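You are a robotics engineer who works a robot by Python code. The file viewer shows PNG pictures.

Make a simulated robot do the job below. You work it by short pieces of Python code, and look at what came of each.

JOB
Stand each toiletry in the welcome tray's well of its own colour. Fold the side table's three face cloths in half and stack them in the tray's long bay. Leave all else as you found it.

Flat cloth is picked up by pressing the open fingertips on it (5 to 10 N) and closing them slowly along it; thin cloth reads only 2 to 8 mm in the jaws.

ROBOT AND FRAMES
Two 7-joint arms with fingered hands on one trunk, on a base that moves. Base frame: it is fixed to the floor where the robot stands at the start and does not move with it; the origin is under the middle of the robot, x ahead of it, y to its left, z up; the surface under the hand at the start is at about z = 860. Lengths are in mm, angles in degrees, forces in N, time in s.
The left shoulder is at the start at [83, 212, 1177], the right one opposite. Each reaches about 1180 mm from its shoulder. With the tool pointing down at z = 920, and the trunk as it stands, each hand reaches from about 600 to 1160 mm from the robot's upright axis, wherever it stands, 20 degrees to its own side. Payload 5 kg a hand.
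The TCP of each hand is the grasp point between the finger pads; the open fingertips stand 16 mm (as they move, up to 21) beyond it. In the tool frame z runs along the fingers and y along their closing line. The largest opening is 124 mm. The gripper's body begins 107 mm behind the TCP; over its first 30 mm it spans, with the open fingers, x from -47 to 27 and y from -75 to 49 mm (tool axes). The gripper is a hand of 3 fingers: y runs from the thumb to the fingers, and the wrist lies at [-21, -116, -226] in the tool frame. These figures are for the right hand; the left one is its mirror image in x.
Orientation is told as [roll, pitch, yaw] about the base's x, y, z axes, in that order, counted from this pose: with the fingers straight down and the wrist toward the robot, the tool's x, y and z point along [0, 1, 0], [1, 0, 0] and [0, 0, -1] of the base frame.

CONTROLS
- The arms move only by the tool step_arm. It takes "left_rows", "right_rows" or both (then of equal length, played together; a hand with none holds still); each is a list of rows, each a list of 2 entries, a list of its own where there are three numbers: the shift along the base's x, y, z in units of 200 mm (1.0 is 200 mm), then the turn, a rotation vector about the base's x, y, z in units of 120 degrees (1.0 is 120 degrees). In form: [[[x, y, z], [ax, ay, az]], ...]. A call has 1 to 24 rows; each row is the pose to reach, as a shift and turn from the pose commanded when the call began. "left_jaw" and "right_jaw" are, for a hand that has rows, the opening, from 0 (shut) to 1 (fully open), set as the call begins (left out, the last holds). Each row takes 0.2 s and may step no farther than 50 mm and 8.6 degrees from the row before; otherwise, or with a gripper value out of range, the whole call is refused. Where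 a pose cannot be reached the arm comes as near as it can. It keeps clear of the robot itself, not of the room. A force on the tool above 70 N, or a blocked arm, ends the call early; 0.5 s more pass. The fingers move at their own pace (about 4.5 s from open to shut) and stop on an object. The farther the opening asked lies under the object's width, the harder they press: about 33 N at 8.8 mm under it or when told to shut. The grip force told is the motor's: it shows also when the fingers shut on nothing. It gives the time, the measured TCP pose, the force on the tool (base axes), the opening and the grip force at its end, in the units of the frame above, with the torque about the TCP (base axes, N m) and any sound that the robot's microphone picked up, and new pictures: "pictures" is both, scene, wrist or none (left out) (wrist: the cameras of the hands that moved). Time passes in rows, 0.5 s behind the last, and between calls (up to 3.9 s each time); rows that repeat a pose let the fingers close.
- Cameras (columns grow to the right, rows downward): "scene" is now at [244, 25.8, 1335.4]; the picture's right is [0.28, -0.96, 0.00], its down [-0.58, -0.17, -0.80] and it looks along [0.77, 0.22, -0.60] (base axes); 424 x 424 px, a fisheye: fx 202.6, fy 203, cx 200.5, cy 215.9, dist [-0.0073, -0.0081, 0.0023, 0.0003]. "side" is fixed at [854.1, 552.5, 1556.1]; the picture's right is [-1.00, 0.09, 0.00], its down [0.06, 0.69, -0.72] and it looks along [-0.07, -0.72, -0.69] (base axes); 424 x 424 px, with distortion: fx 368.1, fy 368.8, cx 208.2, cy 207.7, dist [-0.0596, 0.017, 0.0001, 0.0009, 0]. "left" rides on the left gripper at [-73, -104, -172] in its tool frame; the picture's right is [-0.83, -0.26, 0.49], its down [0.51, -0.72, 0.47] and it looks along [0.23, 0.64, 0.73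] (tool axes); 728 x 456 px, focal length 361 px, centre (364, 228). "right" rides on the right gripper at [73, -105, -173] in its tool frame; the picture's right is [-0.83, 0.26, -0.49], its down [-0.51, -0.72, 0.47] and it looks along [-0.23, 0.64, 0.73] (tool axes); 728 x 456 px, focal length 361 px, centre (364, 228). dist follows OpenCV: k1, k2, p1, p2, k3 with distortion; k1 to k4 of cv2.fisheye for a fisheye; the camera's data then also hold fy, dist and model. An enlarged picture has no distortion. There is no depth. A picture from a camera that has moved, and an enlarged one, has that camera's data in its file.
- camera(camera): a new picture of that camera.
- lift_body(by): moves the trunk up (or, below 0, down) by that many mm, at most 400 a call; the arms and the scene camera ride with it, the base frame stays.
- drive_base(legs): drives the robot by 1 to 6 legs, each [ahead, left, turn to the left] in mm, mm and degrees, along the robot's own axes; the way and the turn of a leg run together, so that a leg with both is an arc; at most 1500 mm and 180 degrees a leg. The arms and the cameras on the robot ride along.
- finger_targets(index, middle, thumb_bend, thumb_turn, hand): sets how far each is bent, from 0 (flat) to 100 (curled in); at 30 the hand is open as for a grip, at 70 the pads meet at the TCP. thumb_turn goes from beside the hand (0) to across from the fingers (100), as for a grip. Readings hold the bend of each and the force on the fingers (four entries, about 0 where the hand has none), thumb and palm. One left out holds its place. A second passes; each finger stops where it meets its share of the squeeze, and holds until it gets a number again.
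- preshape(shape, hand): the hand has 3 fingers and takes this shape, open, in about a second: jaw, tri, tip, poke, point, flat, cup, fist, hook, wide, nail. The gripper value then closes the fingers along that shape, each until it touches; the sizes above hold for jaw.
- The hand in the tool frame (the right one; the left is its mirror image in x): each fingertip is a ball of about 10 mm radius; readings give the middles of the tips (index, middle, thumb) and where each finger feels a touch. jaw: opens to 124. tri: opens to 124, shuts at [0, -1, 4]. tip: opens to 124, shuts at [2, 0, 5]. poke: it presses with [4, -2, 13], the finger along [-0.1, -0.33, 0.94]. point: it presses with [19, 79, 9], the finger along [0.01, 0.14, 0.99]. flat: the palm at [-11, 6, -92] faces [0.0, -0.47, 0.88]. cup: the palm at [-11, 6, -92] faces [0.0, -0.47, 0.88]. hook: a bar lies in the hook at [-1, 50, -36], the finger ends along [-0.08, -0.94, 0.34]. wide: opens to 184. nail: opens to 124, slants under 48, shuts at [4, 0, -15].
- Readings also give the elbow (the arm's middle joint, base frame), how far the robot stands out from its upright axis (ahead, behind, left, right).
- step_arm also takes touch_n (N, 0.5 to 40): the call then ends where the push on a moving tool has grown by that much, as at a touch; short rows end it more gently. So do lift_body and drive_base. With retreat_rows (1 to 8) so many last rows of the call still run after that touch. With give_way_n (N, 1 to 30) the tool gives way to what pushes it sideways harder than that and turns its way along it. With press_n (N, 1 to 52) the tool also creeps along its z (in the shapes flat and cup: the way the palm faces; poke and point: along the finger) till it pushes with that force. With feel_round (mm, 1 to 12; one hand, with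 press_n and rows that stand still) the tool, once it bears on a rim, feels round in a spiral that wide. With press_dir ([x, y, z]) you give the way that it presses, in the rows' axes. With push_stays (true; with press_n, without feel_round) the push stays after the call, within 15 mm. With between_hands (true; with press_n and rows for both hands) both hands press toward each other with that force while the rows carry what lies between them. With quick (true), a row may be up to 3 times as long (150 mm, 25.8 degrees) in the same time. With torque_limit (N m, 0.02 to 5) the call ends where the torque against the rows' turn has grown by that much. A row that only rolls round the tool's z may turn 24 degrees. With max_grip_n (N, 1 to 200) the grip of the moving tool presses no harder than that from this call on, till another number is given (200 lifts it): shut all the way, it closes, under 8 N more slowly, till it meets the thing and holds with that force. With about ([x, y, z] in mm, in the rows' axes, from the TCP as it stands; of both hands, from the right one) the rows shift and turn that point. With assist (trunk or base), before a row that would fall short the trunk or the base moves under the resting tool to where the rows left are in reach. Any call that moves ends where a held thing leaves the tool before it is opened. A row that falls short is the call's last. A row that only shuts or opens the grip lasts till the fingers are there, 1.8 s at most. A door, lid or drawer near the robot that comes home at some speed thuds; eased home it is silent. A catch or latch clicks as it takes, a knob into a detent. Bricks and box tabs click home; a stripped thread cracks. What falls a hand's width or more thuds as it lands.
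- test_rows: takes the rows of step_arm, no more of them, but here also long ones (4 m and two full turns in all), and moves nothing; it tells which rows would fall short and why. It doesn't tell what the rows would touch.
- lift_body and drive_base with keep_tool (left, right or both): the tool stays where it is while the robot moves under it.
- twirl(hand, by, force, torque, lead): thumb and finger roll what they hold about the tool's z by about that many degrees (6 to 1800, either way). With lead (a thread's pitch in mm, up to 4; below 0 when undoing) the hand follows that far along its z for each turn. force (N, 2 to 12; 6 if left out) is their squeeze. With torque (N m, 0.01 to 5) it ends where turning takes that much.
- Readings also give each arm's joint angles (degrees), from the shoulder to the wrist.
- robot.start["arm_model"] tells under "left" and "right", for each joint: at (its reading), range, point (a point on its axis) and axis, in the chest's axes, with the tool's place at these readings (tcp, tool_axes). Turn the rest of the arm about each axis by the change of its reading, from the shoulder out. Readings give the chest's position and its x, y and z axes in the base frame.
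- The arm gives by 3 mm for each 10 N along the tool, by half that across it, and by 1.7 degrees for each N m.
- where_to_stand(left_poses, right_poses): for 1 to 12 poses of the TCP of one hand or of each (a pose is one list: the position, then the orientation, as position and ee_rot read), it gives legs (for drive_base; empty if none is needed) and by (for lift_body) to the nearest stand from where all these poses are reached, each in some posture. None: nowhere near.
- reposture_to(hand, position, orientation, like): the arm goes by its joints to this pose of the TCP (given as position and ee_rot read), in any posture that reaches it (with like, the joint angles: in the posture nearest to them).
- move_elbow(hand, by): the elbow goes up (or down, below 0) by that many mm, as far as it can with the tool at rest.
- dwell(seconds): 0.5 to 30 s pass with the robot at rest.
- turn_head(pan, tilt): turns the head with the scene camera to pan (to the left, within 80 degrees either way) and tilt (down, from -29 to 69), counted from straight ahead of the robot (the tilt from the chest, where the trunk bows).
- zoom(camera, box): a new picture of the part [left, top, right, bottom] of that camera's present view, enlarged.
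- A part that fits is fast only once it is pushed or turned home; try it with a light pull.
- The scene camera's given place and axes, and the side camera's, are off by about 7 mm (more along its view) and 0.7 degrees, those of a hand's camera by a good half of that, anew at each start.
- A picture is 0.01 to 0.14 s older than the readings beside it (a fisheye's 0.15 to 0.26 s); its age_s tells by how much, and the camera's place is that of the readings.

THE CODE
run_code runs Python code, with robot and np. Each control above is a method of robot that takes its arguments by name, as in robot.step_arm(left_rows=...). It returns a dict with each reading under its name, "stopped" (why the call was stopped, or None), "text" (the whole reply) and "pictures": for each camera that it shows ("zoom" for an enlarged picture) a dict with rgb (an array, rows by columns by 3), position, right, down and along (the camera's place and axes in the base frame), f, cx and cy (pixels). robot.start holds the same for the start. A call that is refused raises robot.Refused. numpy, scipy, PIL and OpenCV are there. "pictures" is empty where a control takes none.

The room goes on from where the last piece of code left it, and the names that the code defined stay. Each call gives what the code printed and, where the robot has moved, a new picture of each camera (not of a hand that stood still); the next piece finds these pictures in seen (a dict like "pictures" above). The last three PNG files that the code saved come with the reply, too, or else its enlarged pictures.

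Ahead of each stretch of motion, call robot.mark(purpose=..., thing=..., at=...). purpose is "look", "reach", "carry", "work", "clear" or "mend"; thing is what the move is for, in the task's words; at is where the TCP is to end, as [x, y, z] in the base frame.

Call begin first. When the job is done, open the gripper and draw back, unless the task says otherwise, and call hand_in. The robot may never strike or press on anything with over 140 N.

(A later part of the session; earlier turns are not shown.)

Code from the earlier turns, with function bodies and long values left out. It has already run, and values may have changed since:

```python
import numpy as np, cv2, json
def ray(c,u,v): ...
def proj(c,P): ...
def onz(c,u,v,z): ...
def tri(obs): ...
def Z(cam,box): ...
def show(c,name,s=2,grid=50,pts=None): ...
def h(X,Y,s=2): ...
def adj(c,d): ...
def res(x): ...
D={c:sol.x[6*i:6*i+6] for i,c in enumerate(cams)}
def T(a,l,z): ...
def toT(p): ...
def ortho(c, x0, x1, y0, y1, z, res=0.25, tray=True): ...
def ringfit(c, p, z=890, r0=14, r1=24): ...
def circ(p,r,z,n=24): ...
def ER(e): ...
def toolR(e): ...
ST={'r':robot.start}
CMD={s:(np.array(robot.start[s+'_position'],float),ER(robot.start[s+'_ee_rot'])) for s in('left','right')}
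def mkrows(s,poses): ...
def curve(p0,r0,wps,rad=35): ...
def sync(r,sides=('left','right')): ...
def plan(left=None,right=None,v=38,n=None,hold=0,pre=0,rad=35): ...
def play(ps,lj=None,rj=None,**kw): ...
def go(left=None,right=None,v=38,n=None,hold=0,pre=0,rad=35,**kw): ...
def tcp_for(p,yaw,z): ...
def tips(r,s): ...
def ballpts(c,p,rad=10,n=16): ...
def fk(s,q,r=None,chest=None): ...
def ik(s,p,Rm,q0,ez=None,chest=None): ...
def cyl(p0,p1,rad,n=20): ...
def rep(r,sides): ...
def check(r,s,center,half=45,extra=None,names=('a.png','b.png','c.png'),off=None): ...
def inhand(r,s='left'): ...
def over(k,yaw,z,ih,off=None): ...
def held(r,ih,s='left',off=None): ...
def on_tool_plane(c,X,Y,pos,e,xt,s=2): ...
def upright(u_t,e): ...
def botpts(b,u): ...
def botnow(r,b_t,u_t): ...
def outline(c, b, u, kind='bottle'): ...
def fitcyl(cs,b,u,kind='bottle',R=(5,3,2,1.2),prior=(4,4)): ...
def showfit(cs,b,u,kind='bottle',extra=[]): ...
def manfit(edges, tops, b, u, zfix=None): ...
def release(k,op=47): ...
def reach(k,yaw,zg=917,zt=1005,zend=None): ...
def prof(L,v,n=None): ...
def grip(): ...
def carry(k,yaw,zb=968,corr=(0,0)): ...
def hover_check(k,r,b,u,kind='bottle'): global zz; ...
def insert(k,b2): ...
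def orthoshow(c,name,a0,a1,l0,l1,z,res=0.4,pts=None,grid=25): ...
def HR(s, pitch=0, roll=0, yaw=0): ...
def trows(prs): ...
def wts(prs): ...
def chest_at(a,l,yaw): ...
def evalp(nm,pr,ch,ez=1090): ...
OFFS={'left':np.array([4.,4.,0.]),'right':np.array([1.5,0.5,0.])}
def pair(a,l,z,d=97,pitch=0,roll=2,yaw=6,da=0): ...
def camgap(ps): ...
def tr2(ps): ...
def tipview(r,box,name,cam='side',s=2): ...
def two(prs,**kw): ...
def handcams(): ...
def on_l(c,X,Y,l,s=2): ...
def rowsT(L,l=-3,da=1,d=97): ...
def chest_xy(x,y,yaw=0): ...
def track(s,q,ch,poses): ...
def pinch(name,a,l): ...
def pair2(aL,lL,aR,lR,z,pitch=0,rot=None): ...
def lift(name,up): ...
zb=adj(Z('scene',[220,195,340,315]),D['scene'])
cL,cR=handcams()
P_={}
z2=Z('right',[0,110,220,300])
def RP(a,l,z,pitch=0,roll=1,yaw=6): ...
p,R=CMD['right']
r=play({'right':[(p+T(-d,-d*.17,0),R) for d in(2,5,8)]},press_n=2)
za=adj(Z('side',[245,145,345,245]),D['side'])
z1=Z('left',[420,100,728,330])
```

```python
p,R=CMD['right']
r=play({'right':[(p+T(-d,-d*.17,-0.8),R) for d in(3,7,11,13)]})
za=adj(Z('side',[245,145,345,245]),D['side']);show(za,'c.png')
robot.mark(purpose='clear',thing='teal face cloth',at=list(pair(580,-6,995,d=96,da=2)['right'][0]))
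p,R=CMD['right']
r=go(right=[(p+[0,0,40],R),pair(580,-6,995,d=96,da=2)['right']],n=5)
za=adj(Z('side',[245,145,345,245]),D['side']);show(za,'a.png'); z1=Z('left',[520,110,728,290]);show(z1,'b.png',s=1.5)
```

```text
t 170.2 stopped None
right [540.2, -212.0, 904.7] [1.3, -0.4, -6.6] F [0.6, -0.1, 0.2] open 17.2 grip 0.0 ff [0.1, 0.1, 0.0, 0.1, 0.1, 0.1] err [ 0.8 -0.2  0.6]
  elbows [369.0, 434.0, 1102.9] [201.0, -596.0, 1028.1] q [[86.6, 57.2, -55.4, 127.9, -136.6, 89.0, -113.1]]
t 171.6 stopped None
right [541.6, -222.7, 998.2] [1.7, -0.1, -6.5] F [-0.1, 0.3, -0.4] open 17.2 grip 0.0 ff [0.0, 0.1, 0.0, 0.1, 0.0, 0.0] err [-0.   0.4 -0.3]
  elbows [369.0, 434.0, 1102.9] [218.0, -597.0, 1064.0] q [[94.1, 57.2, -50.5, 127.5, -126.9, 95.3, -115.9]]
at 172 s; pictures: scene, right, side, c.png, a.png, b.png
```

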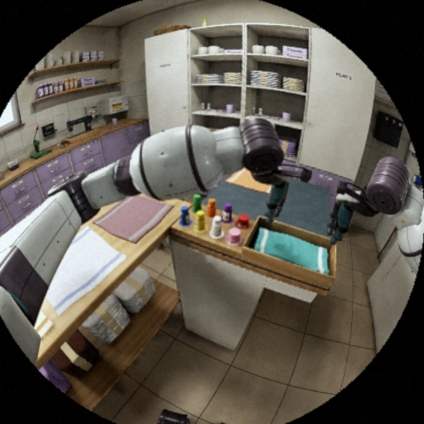

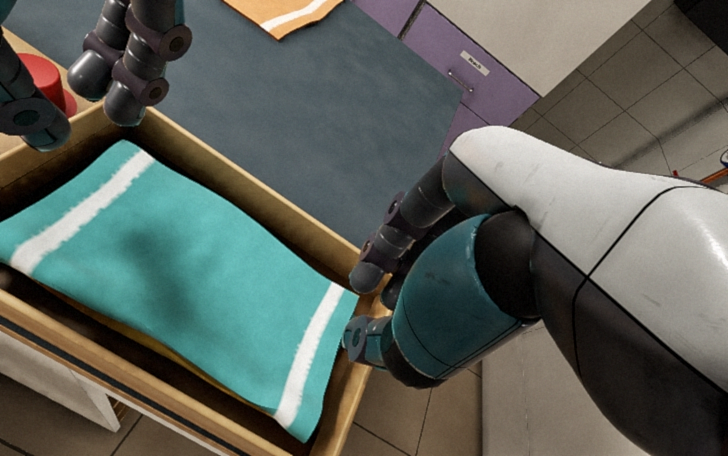

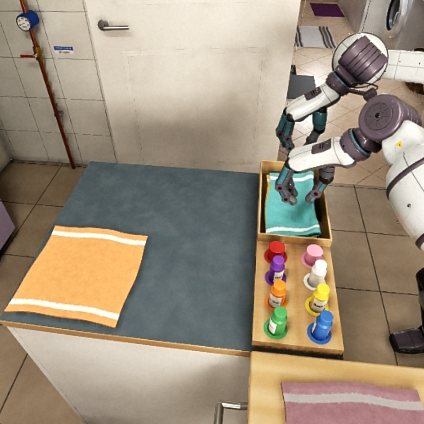

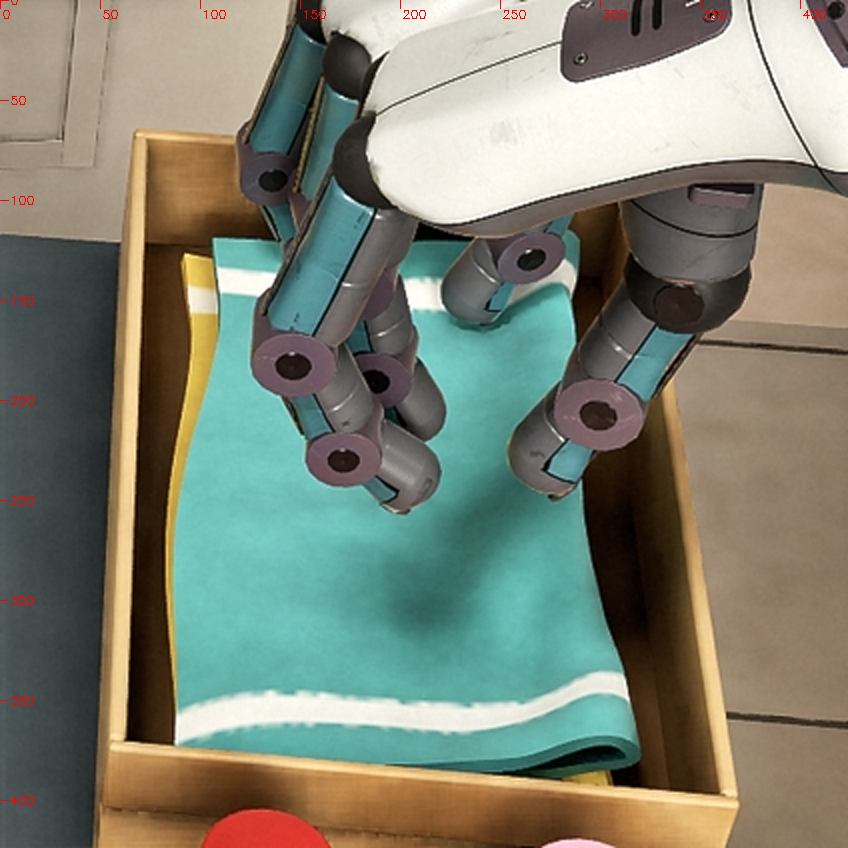

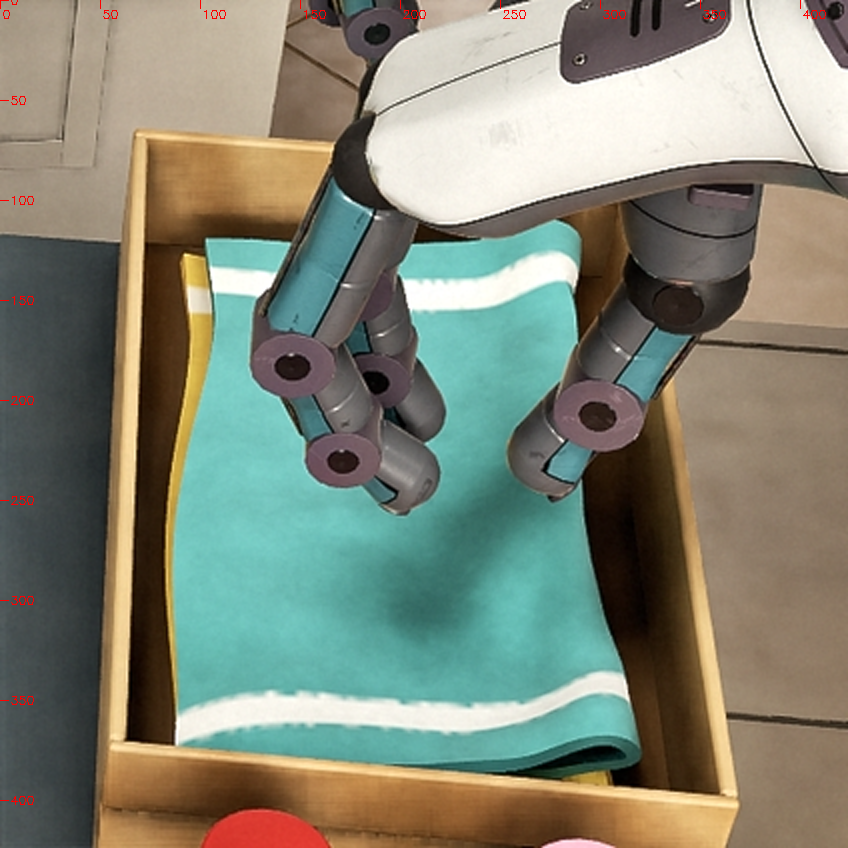

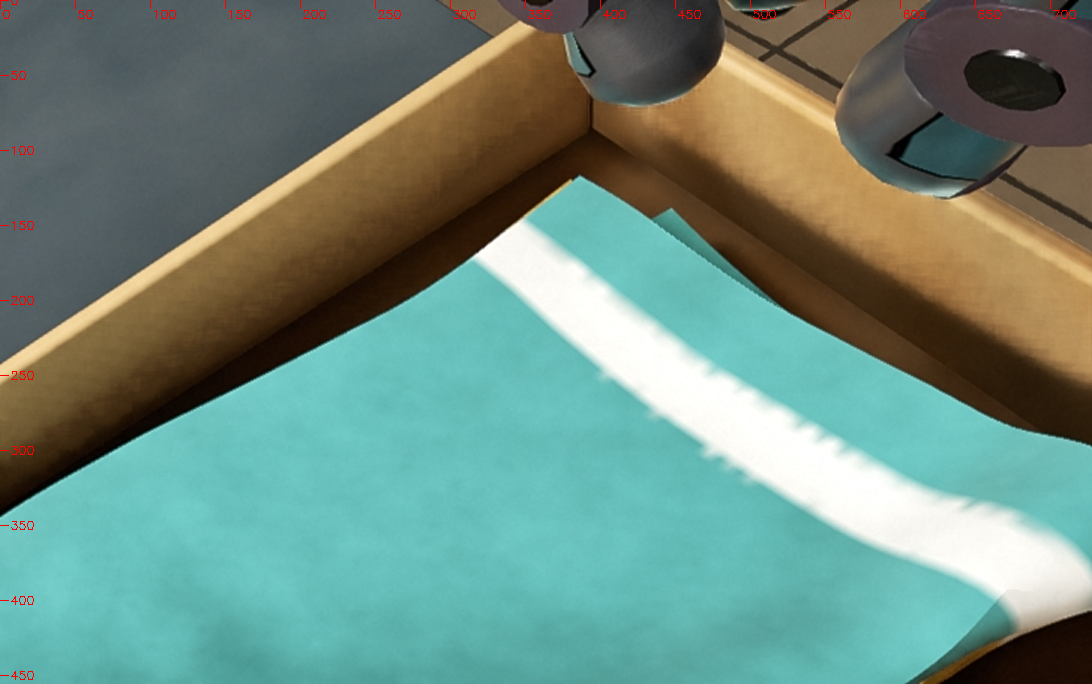

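```python
robot.mark(purpose='reach',thing='orange face cloth',at=list(pair(1075,257,878,da=2.5)['left'][0]))
r=robot.drive_base(legs=[[222,0,0]]); ST['r']=r; sync(r); rep(r,['left','right']); print(r['robot x, y, heading'])
assert not r['stopped']
ps=two([dict(pair(1065,250,965,da=2.5),rad=60),pair(1075,257,893,da=2.5)],v=36)
t=tr2({s:ps[s]+[pair(1075,257,876,da=2.5)[s]] for s in ps}); print(camgap(ps),t); assert t.startswith('every')
r=play(ps,lj=47,rj=47)
za=tipview(r,[0,190,160,350],'a.png'); zb=tipview(r,[200,150,310,260],'b.png','scene')
```

```text
t 173.9 stopped None
left [803.5, -42.2, 995.6] [-2.1, -0.4, -18.6] F [-0.1, -0.2, 0.4] open 16.6 grip 0.1 ff [0.0, 0.0, 0.1, 0.0, 0.1, 0.0] err [0. 0. 0.]
right [762.1, -221.4, 998.8] [1.7, -0.2, -6.5] F [-0.2, 0.0, -0.2] open 17.2 grip 0.0 ff [0.1, 0.0, 0.0, 0.0, 0.1, 0.0] err [0. 0. 0.]
  elbows [590.0, 435.9, 1103.1] [439.1, -594.9, 1064.0] q [[110.4, 31.3, -71.2, 113.5, 54.9, -84.5, 58.8], [94.1, 57.2, -50.5, 127.5, -126.9, 95.3, -115.9]]
[88.5, 3.7, 0.3]
69.0 every row is in reach
left fingertips at the last pose, as now bent (base frame): [[1139.0, 91.0, 871.0], [1147.0, 115.0, 871.0], [1107.0, 111.0, 872.0]]
right fingertips at the last pose, as now bent (base frame): [[1101.0, -69.0, 874.0], [1097.0, -93.0, 874.0], [1064.0, -73.0, 876.0]]
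t 177.2 stopped None
left [1125.1, 105.4, 892.4] [-1.8, -0.2, -18.7] F [-0.3, -0.4, -0.1] open 47.3 grip 0.1 ff [0.0, 0.0, 0.0, 0.0, 0.0, 0.0] err [ 0.2 -0.  -0.6]
right [1082.1, -75.6, 895.9] [1.8, -0.1, -6.5] F [-0.1, 0.3, 0.1] open 47.2 grip 0.1 ff [0.1, 0.0, 0.0, 0.1, 0.1, 0.0] err [ 0.6  0.2 -0.6]
  elbows [622.0, 352.0, 1083.9] [614.0, -352.1, 1044.0] q [[108.6, 20.4, -68.3, 52.9, 64.5, -59.0, 11.9], [102.9, 21.4, -62.3, 68.9, -140.4, 75.5, -131.2]]
at 177 s; pictures: scene, right, left, side, a.png, b.png
```

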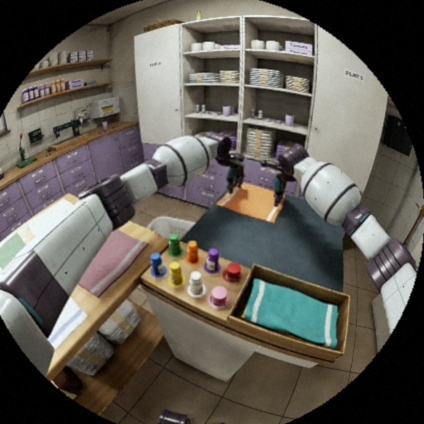

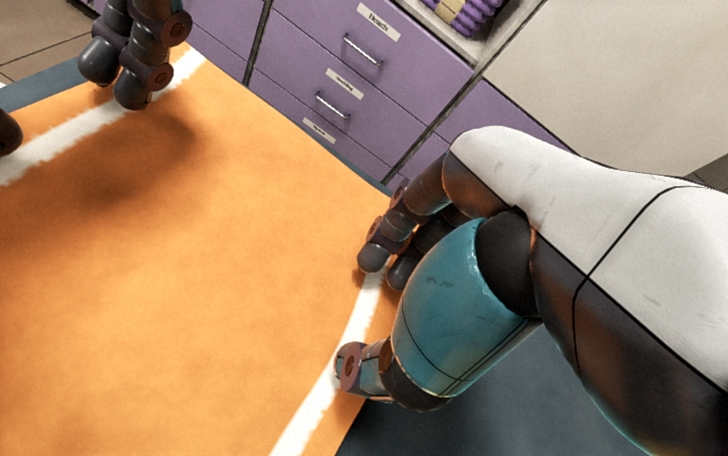

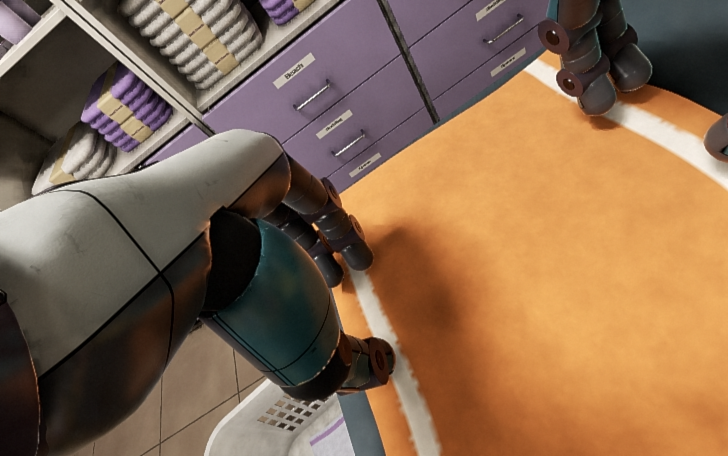

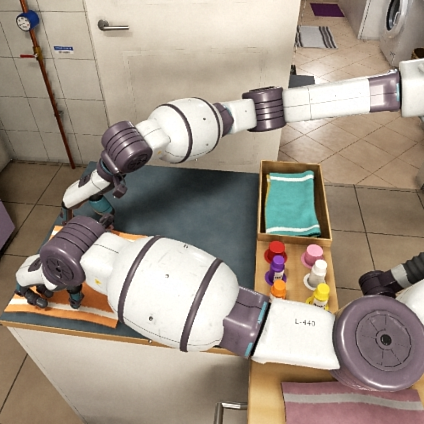

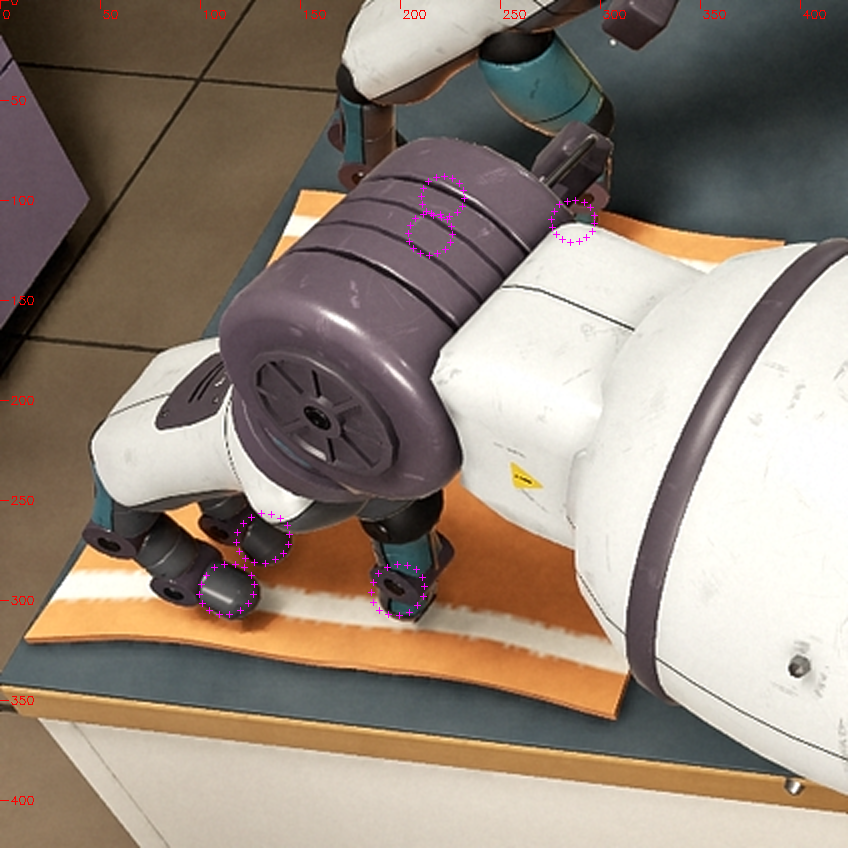

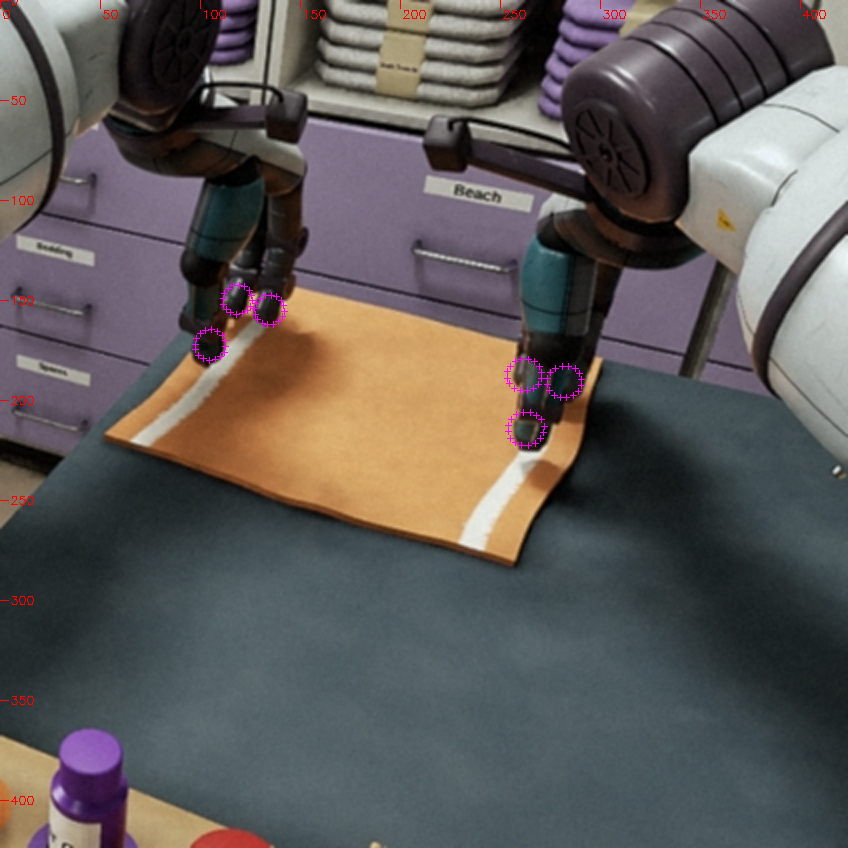

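```python
t1=pair(1076,257,886,da=3)
robot.mark(purpose='work',thing='orange face cloth',at=list(pair(1076,257,879,da=3)['left'][0]))
r=play(plan(left=[t1['left']],right=[t1['right']],n=2,hold=5),press_n=6,max_grip_n=25)
print(r['left_moment'],r['right_moment'])
ok=min(r['left_contact_force'][2],r['right_contact_force'][2])>3 and max(r['left_grip_force'],r['right_grip_force'])<0.6
if ok:
    r=play({s:[CMD[s]]*10 for s in('left','right')},lj=0,rj=0,press_n=6,max_grip_n=25)
    print(r['left_fingertips'],r['right_fingertips'],[toT(np.array(r[s+'_position'])+OFFS[s]).round(1) for s in('left','right')])
za=adj(Z('side',[0,195,160,355]),D['side']);zb=adj(Z('scene',[200,150,310,260]),D['scene'])
orthoshow(za,'a.png',920,1225,110,420,865.5); orthoshow(zb,'b.png',920,1225,110,420,865.5)
```

```text
t 179.1 stopped None
left [1126.3, 105.3, 879.4] [-1.6, -0.4, -18.6] F [1.4, 1.7, 6.0] open 44.2 grip 0.0 ff [0.0, 0.0, 0.0, 0.0, 0.1, 0.0] err [0. 0. 0.]
right [1082.5, -75.3, 882.5] [1.7, -0.3, -6.6] F [0.1, -0.7, 6.1] open 45.6 grip 0.0 ff [0.0, 0.0, 0.1, 0.0, 0.0, 0.1] err [0. 0. 0.]
  elbows [621.1, 348.8, 1077.0] [613.0, -351.1, 1038.0] q [[107.7, 20.0, -68.2, 52.2, 63.9, -58.0, 11.6], [102.2, 21.3, -62.8, 68.4, -141.0, 74.2, -130.8]]
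[0.05, -0.12, 0.08] [-0.14, -0.07, -0.05]
t 183.7 stopped None
left [1125.0, 103.1, 879.3] [-2.0, -0.4, -18.8] F [-2.2, -2.7, 5.8] open 0.7 grip 25.0 ff [0.0, 0.1, 0.1, 0.0, 0.0, 0.0] err [0. 0. 0.]
right [1081.6, -73.2, 880.5] [1.9, -0.3, -6.5] F [-0.7, 3.1, 6.7] open 4.4 grip 25.0 ff [0.0, 0.0, 0.0, 0.0, 0.0, 0.0] err [0. 0. 0.]
  elbows [621.0, 347.9, 1075.9] [612.1, -350.0, 1037.0] q [[107.6, 19.9, -68.0, 52.2, 64.1, -58.0, 11.4], [102.0, 21.2, -62.8, 68.4, -140.9, 74.1, -130.7]]
[[-7.0, 11.9, 5.8], [15.7, 16.4, 1.5], [2.3, -7.5, 3.7]] [[9.3, -3.5, 3.4], [-15.6, 20.2, 3.5], [-6.0, -0.2, -1.8]] [array([1078.1,  351.7,  879.3]), array([1072. ,  162.5,  877. ])]
at 184 s; pictures: scene, right, left, side, a.png, b.png
```

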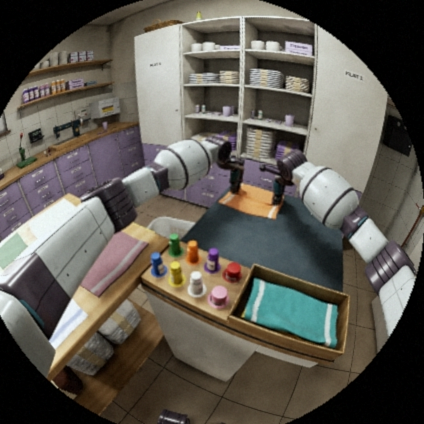

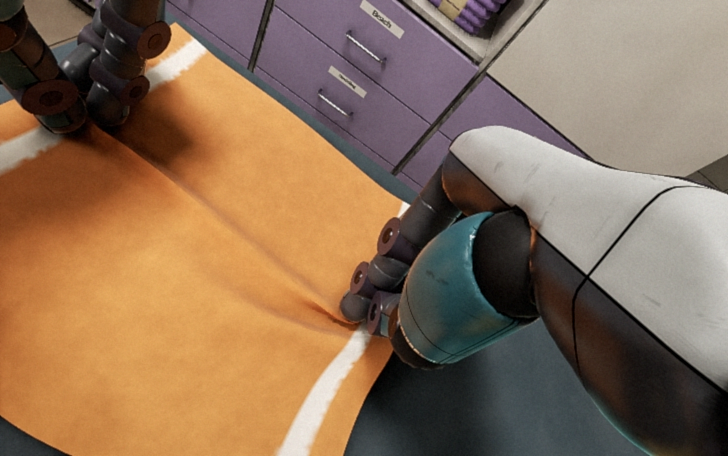

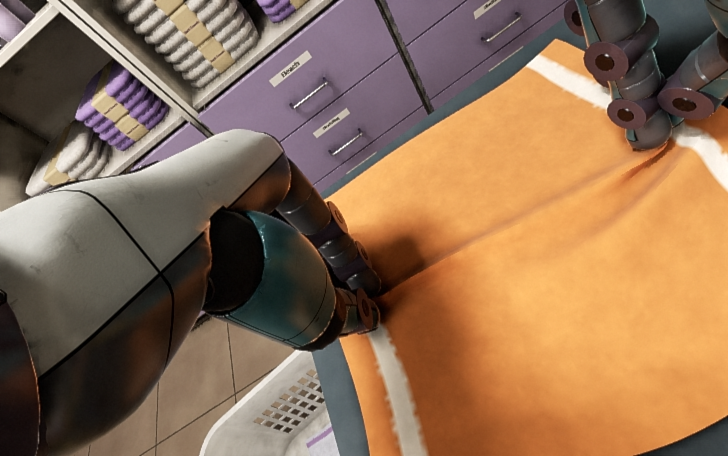

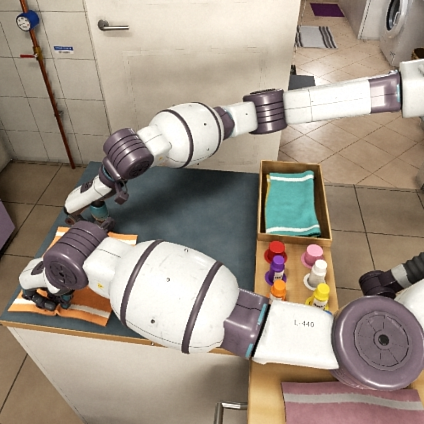

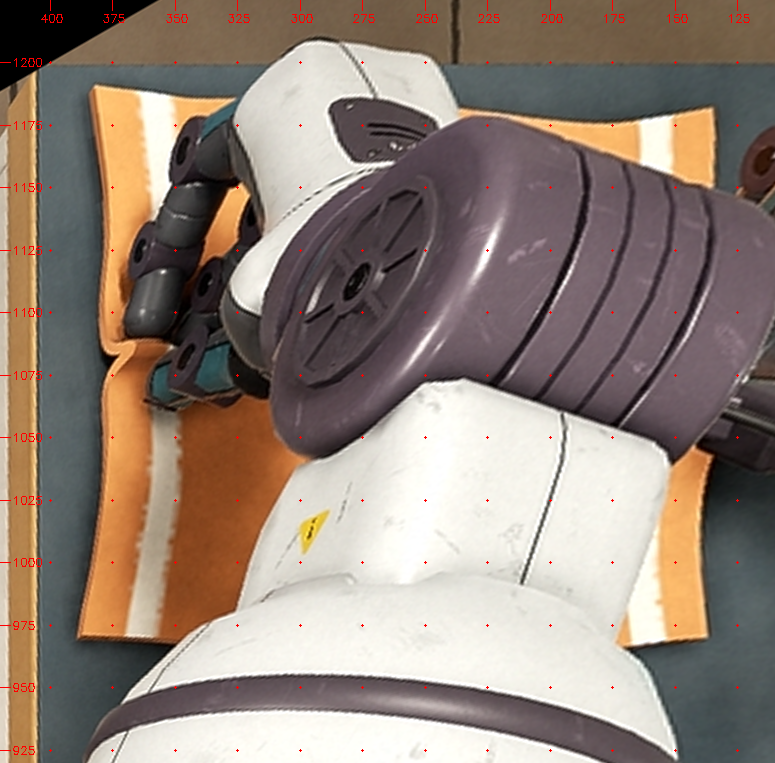

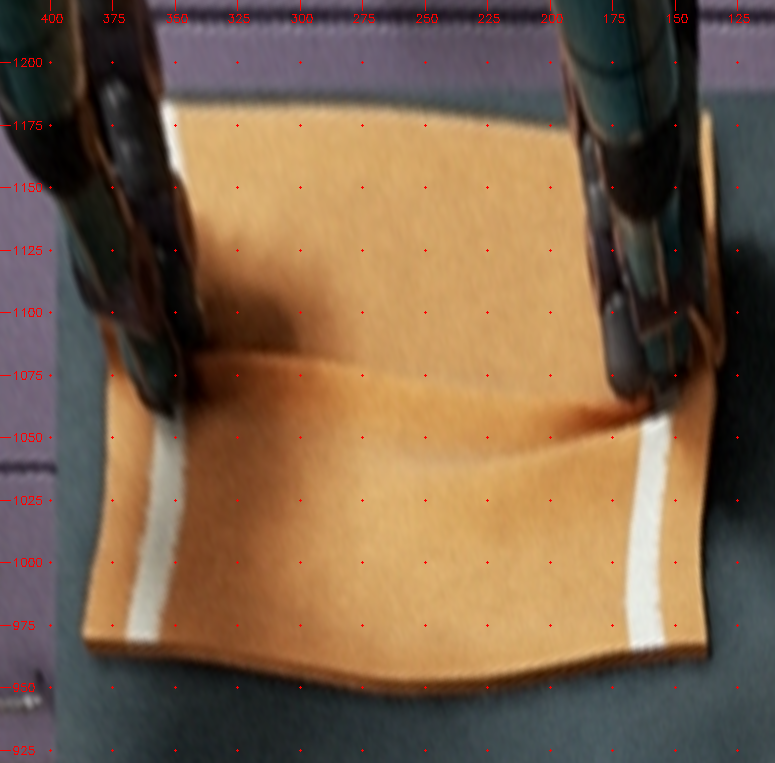

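```python
zb=Z('left',[560,50,728,190]);zc=Z('right',[0,40,200,180]);show(zb,'a.png',s=1.2);show(zc,'b.png',s=1.2)
zd=Z('scene',[225,175,300,230]);show(zd,'c.png')
```

```text
at 184 s; pictures: a.png, b.png, c.png
```

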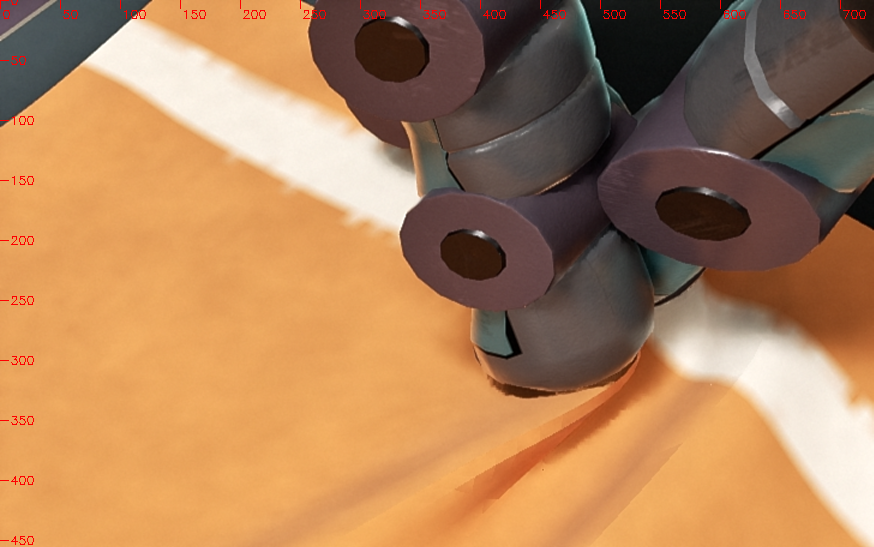

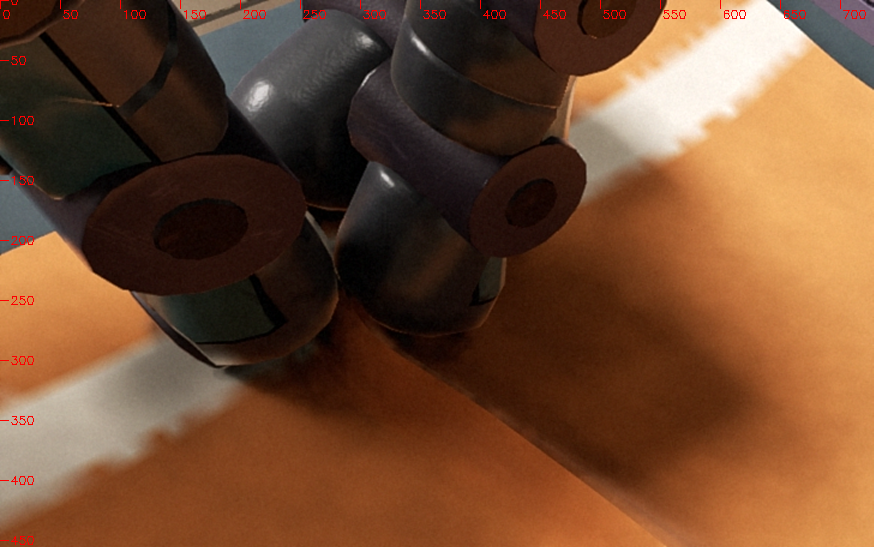

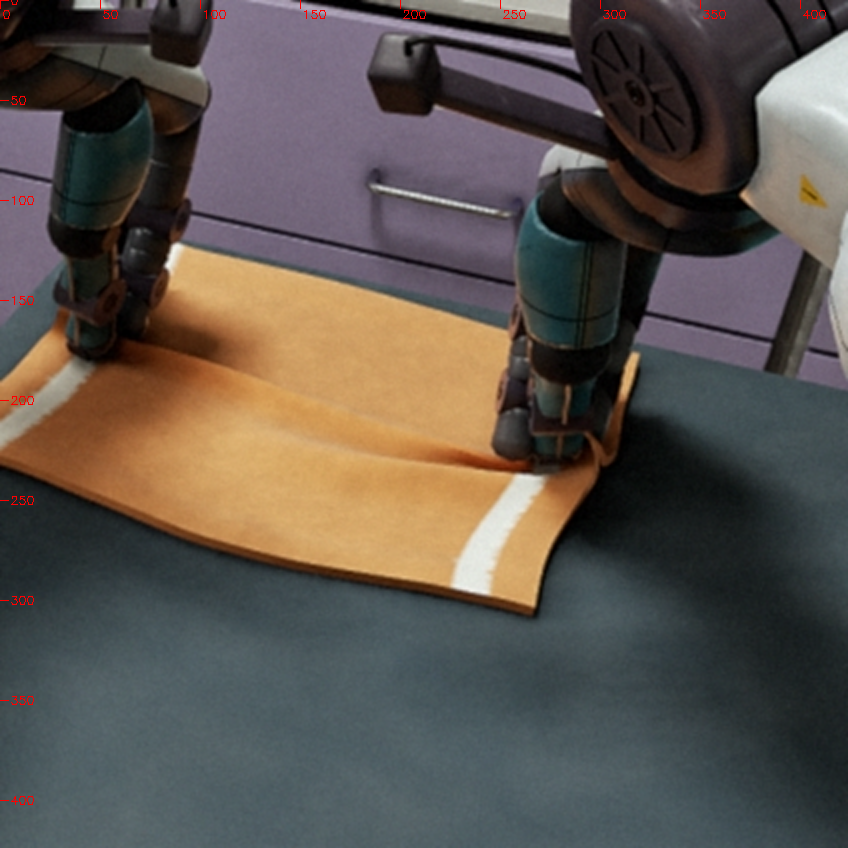

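```python
robot.mark(purpose='work',thing='fold the orange face cloth',at=list(pair(1010,220,1052,d=96)['left'][0]))
r=play({s:[(CMD[s][0]+[0,0,dz],CMD[s][1]) for dz in(4,11,20,29,34)] for s in('left','right')}); sync(r)
print(r['left_fingertips'],r['right_fingertips'],[toT(np.array(r[s+'_position'])+OFFS[s]).round(1) for s in('left','right')])
zb=Z('left',[560,50,728,190]);zc=Z('right',[0,40,200,180]);show(zb,'a.png',s=1.2);show(zc,'b.png',s=1.2)
zd=Z('scene',[215,165,300,230]);show(zd,'c.png')
```

```text
t 185.3 stopped stopped in row 5 (left hand): the held thing left the tool; the commanded pose is now the measured one
left [1126.5, 104.8, 909.4] [-1.8, -0.1, -18.7] F [-0.1, -0.1, -0.1] open 0.0 grip 24.9 ff [0.0, 0.1, 0.0, 0.1, 0.1, 0.0] err [0. 0. 0.]
right [1082.8, -75.7, 909.4] [1.8, 0.0, -6.5] F [-0.1, 0.5, -0.4] open 4.2 grip 24.7 ff [0.0, 0.0, 0.1, 0.1, 0.1, 0.0] err [0. 0. 0.]
  elbows [622.9, 350.1, 1090.0] [616.1, -352.1, 1052.0] q [[109.3, 20.1, -67.1, 52.8, 64.2, -60.5, 11.6], [104.0, 21.5, -62.6, 68.9, -139.5, 76.1, -131.3]]
  !! stopped in row 5 (left hand): the held thing left the tool; the commanded pose is now the measured one
[[-8.7, -1.2, 1.5], [16.3, 19.9, 2.9], [5.8, 8.1, -1.3]] [[9.1, -4.2, 2.3], [-15.5, 20.5, 2.7], [-5.9, 1.6, -1.7]] [array([1079.2,  353.7,  909.4]), array([1073.8,  160.3,  905.9])]
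at 185 s; pictures: scene, right, left, side, a.png, b.png, c.png
```

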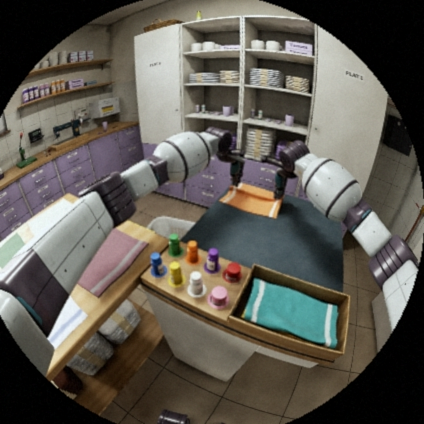

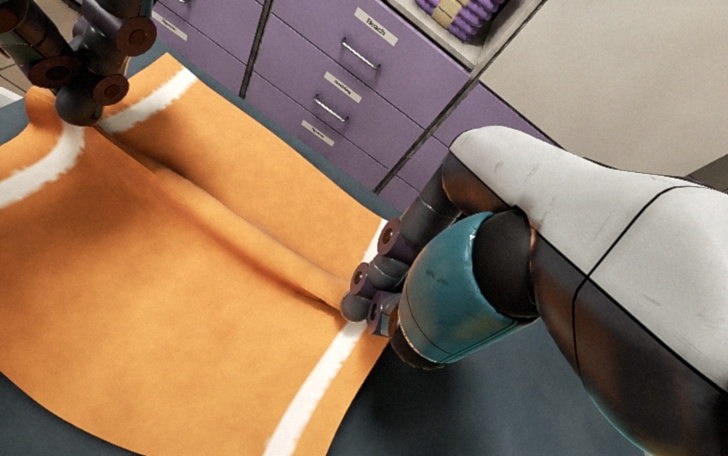

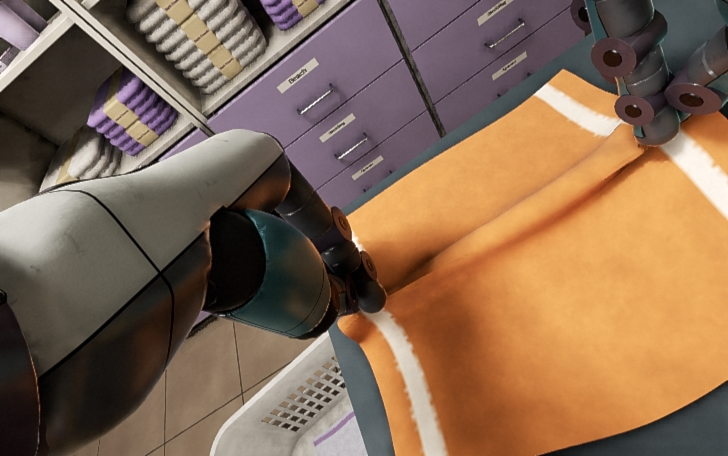

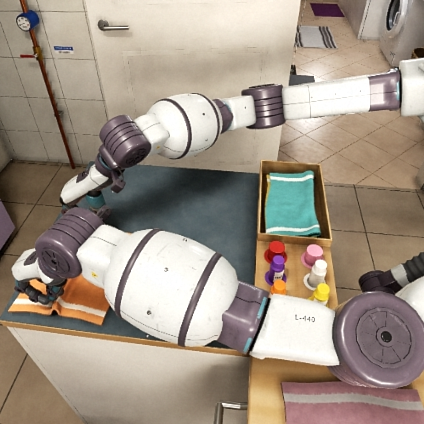

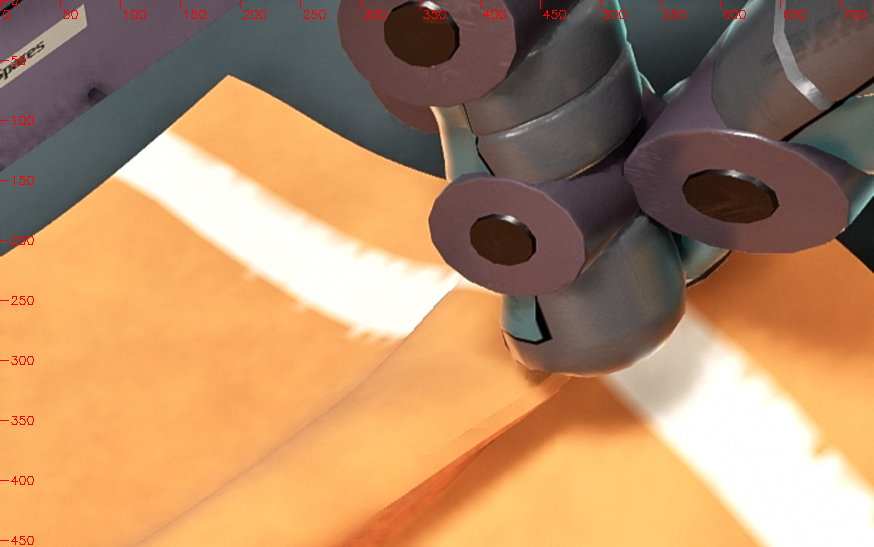

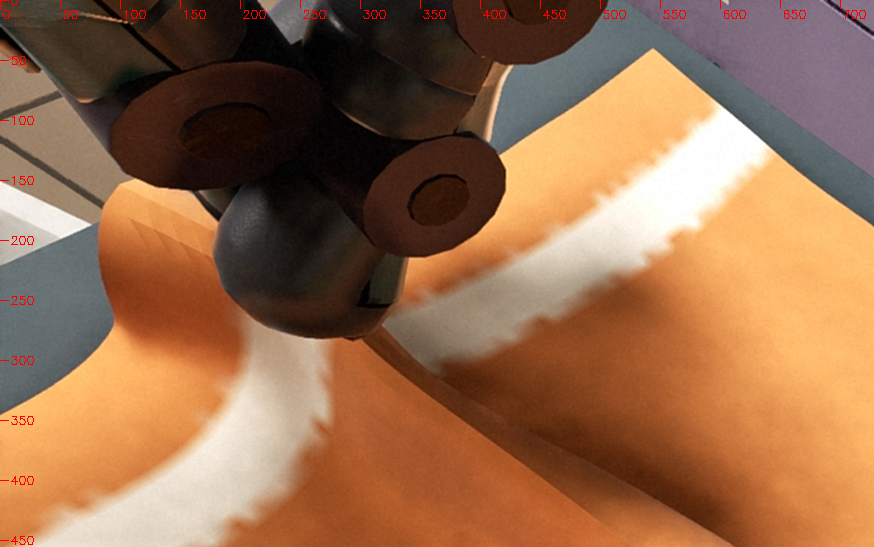

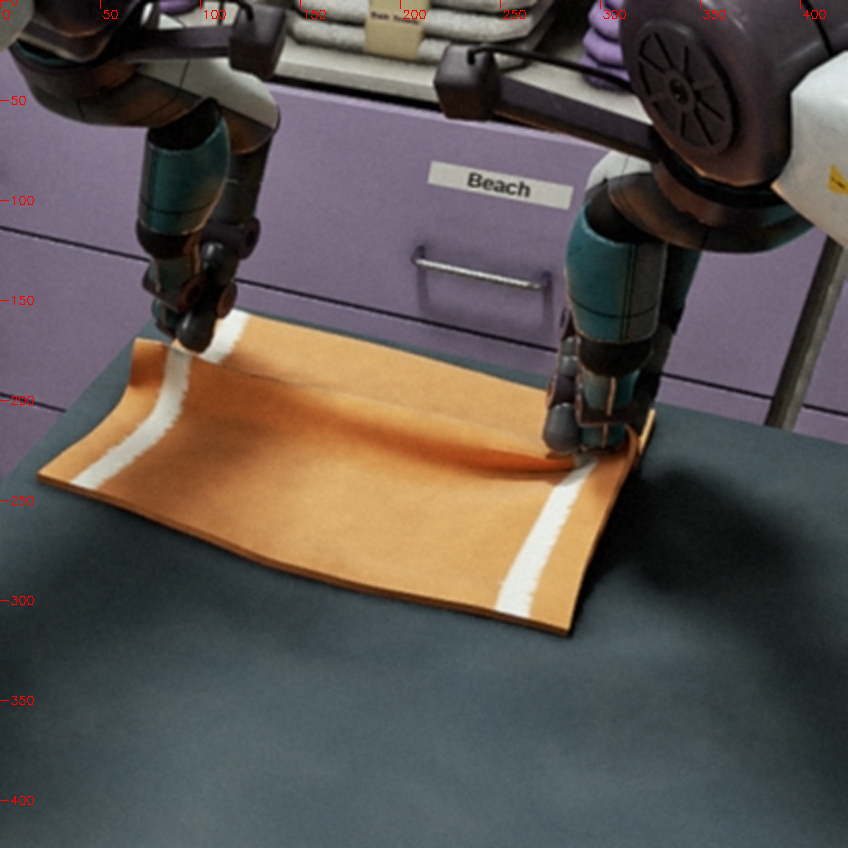

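```python
robot.mark(purpose='mend',thing='orange face cloth',at=list(CMD['left'][0]))
r=play({s:[CMD[s]] for s in('left','right')},lj=44,rj=44)
print(r['left_fingertips'],r['right_fingertips'])
za=adj(Z('side',[0,195,160,355]),D['side']);zb=adj(Z('scene',[200,150,310,260]),D['scene'])
orthoshow(za,'a.png',920,1225,110,420,865.5); orthoshow(zb,'b.png',920,1225,110,420,865.5)
zd=Z('scene',[215,165,300,230]);show(zd,'c.png')
```

```text
t 186.7 stopped None
left [1126.4, 104.7, 909.4] [-1.8, -0.1, -18.7] F [-0.1, 0.0, -0.1] open 43.6 grip 0.0 ff [0.1, 0.1, 0.0, 0.0, 0.0, 0.0] err [-0.1 -0.1  0. ]
right [1082.7, -75.6, 909.4] [1.8, -0.1, -6.5] F [-0.1, 0.4, -0.2] open 42.0 grip 0.0 ff [0.1, 0.1, 0.1, 0.0, 0.0, 0.0] err [-0.1  0.1  0. ]
  elbows [622.9, 350.1, 1090.0] [616.1, -352.1, 1052.0] q [[109.3, 20.1, -67.1, 52.8, 64.2, -60.5, 11.6], [104.0, 21.5, -62.6, 68.9, -139.5, 76.1, -131.2]]
[[-8.6, 31.9, 5.1], [15.9, 32.1, 5.3], [0.2, -33.4, 3.2]] [[8.5, 32.0, 5.3], [-16.3, 32.4, 4.8], [-0.7, -32.8, 3.9]]
at 187 s; pictures: scene, right, left, side, a.png, b.png, c.png
```

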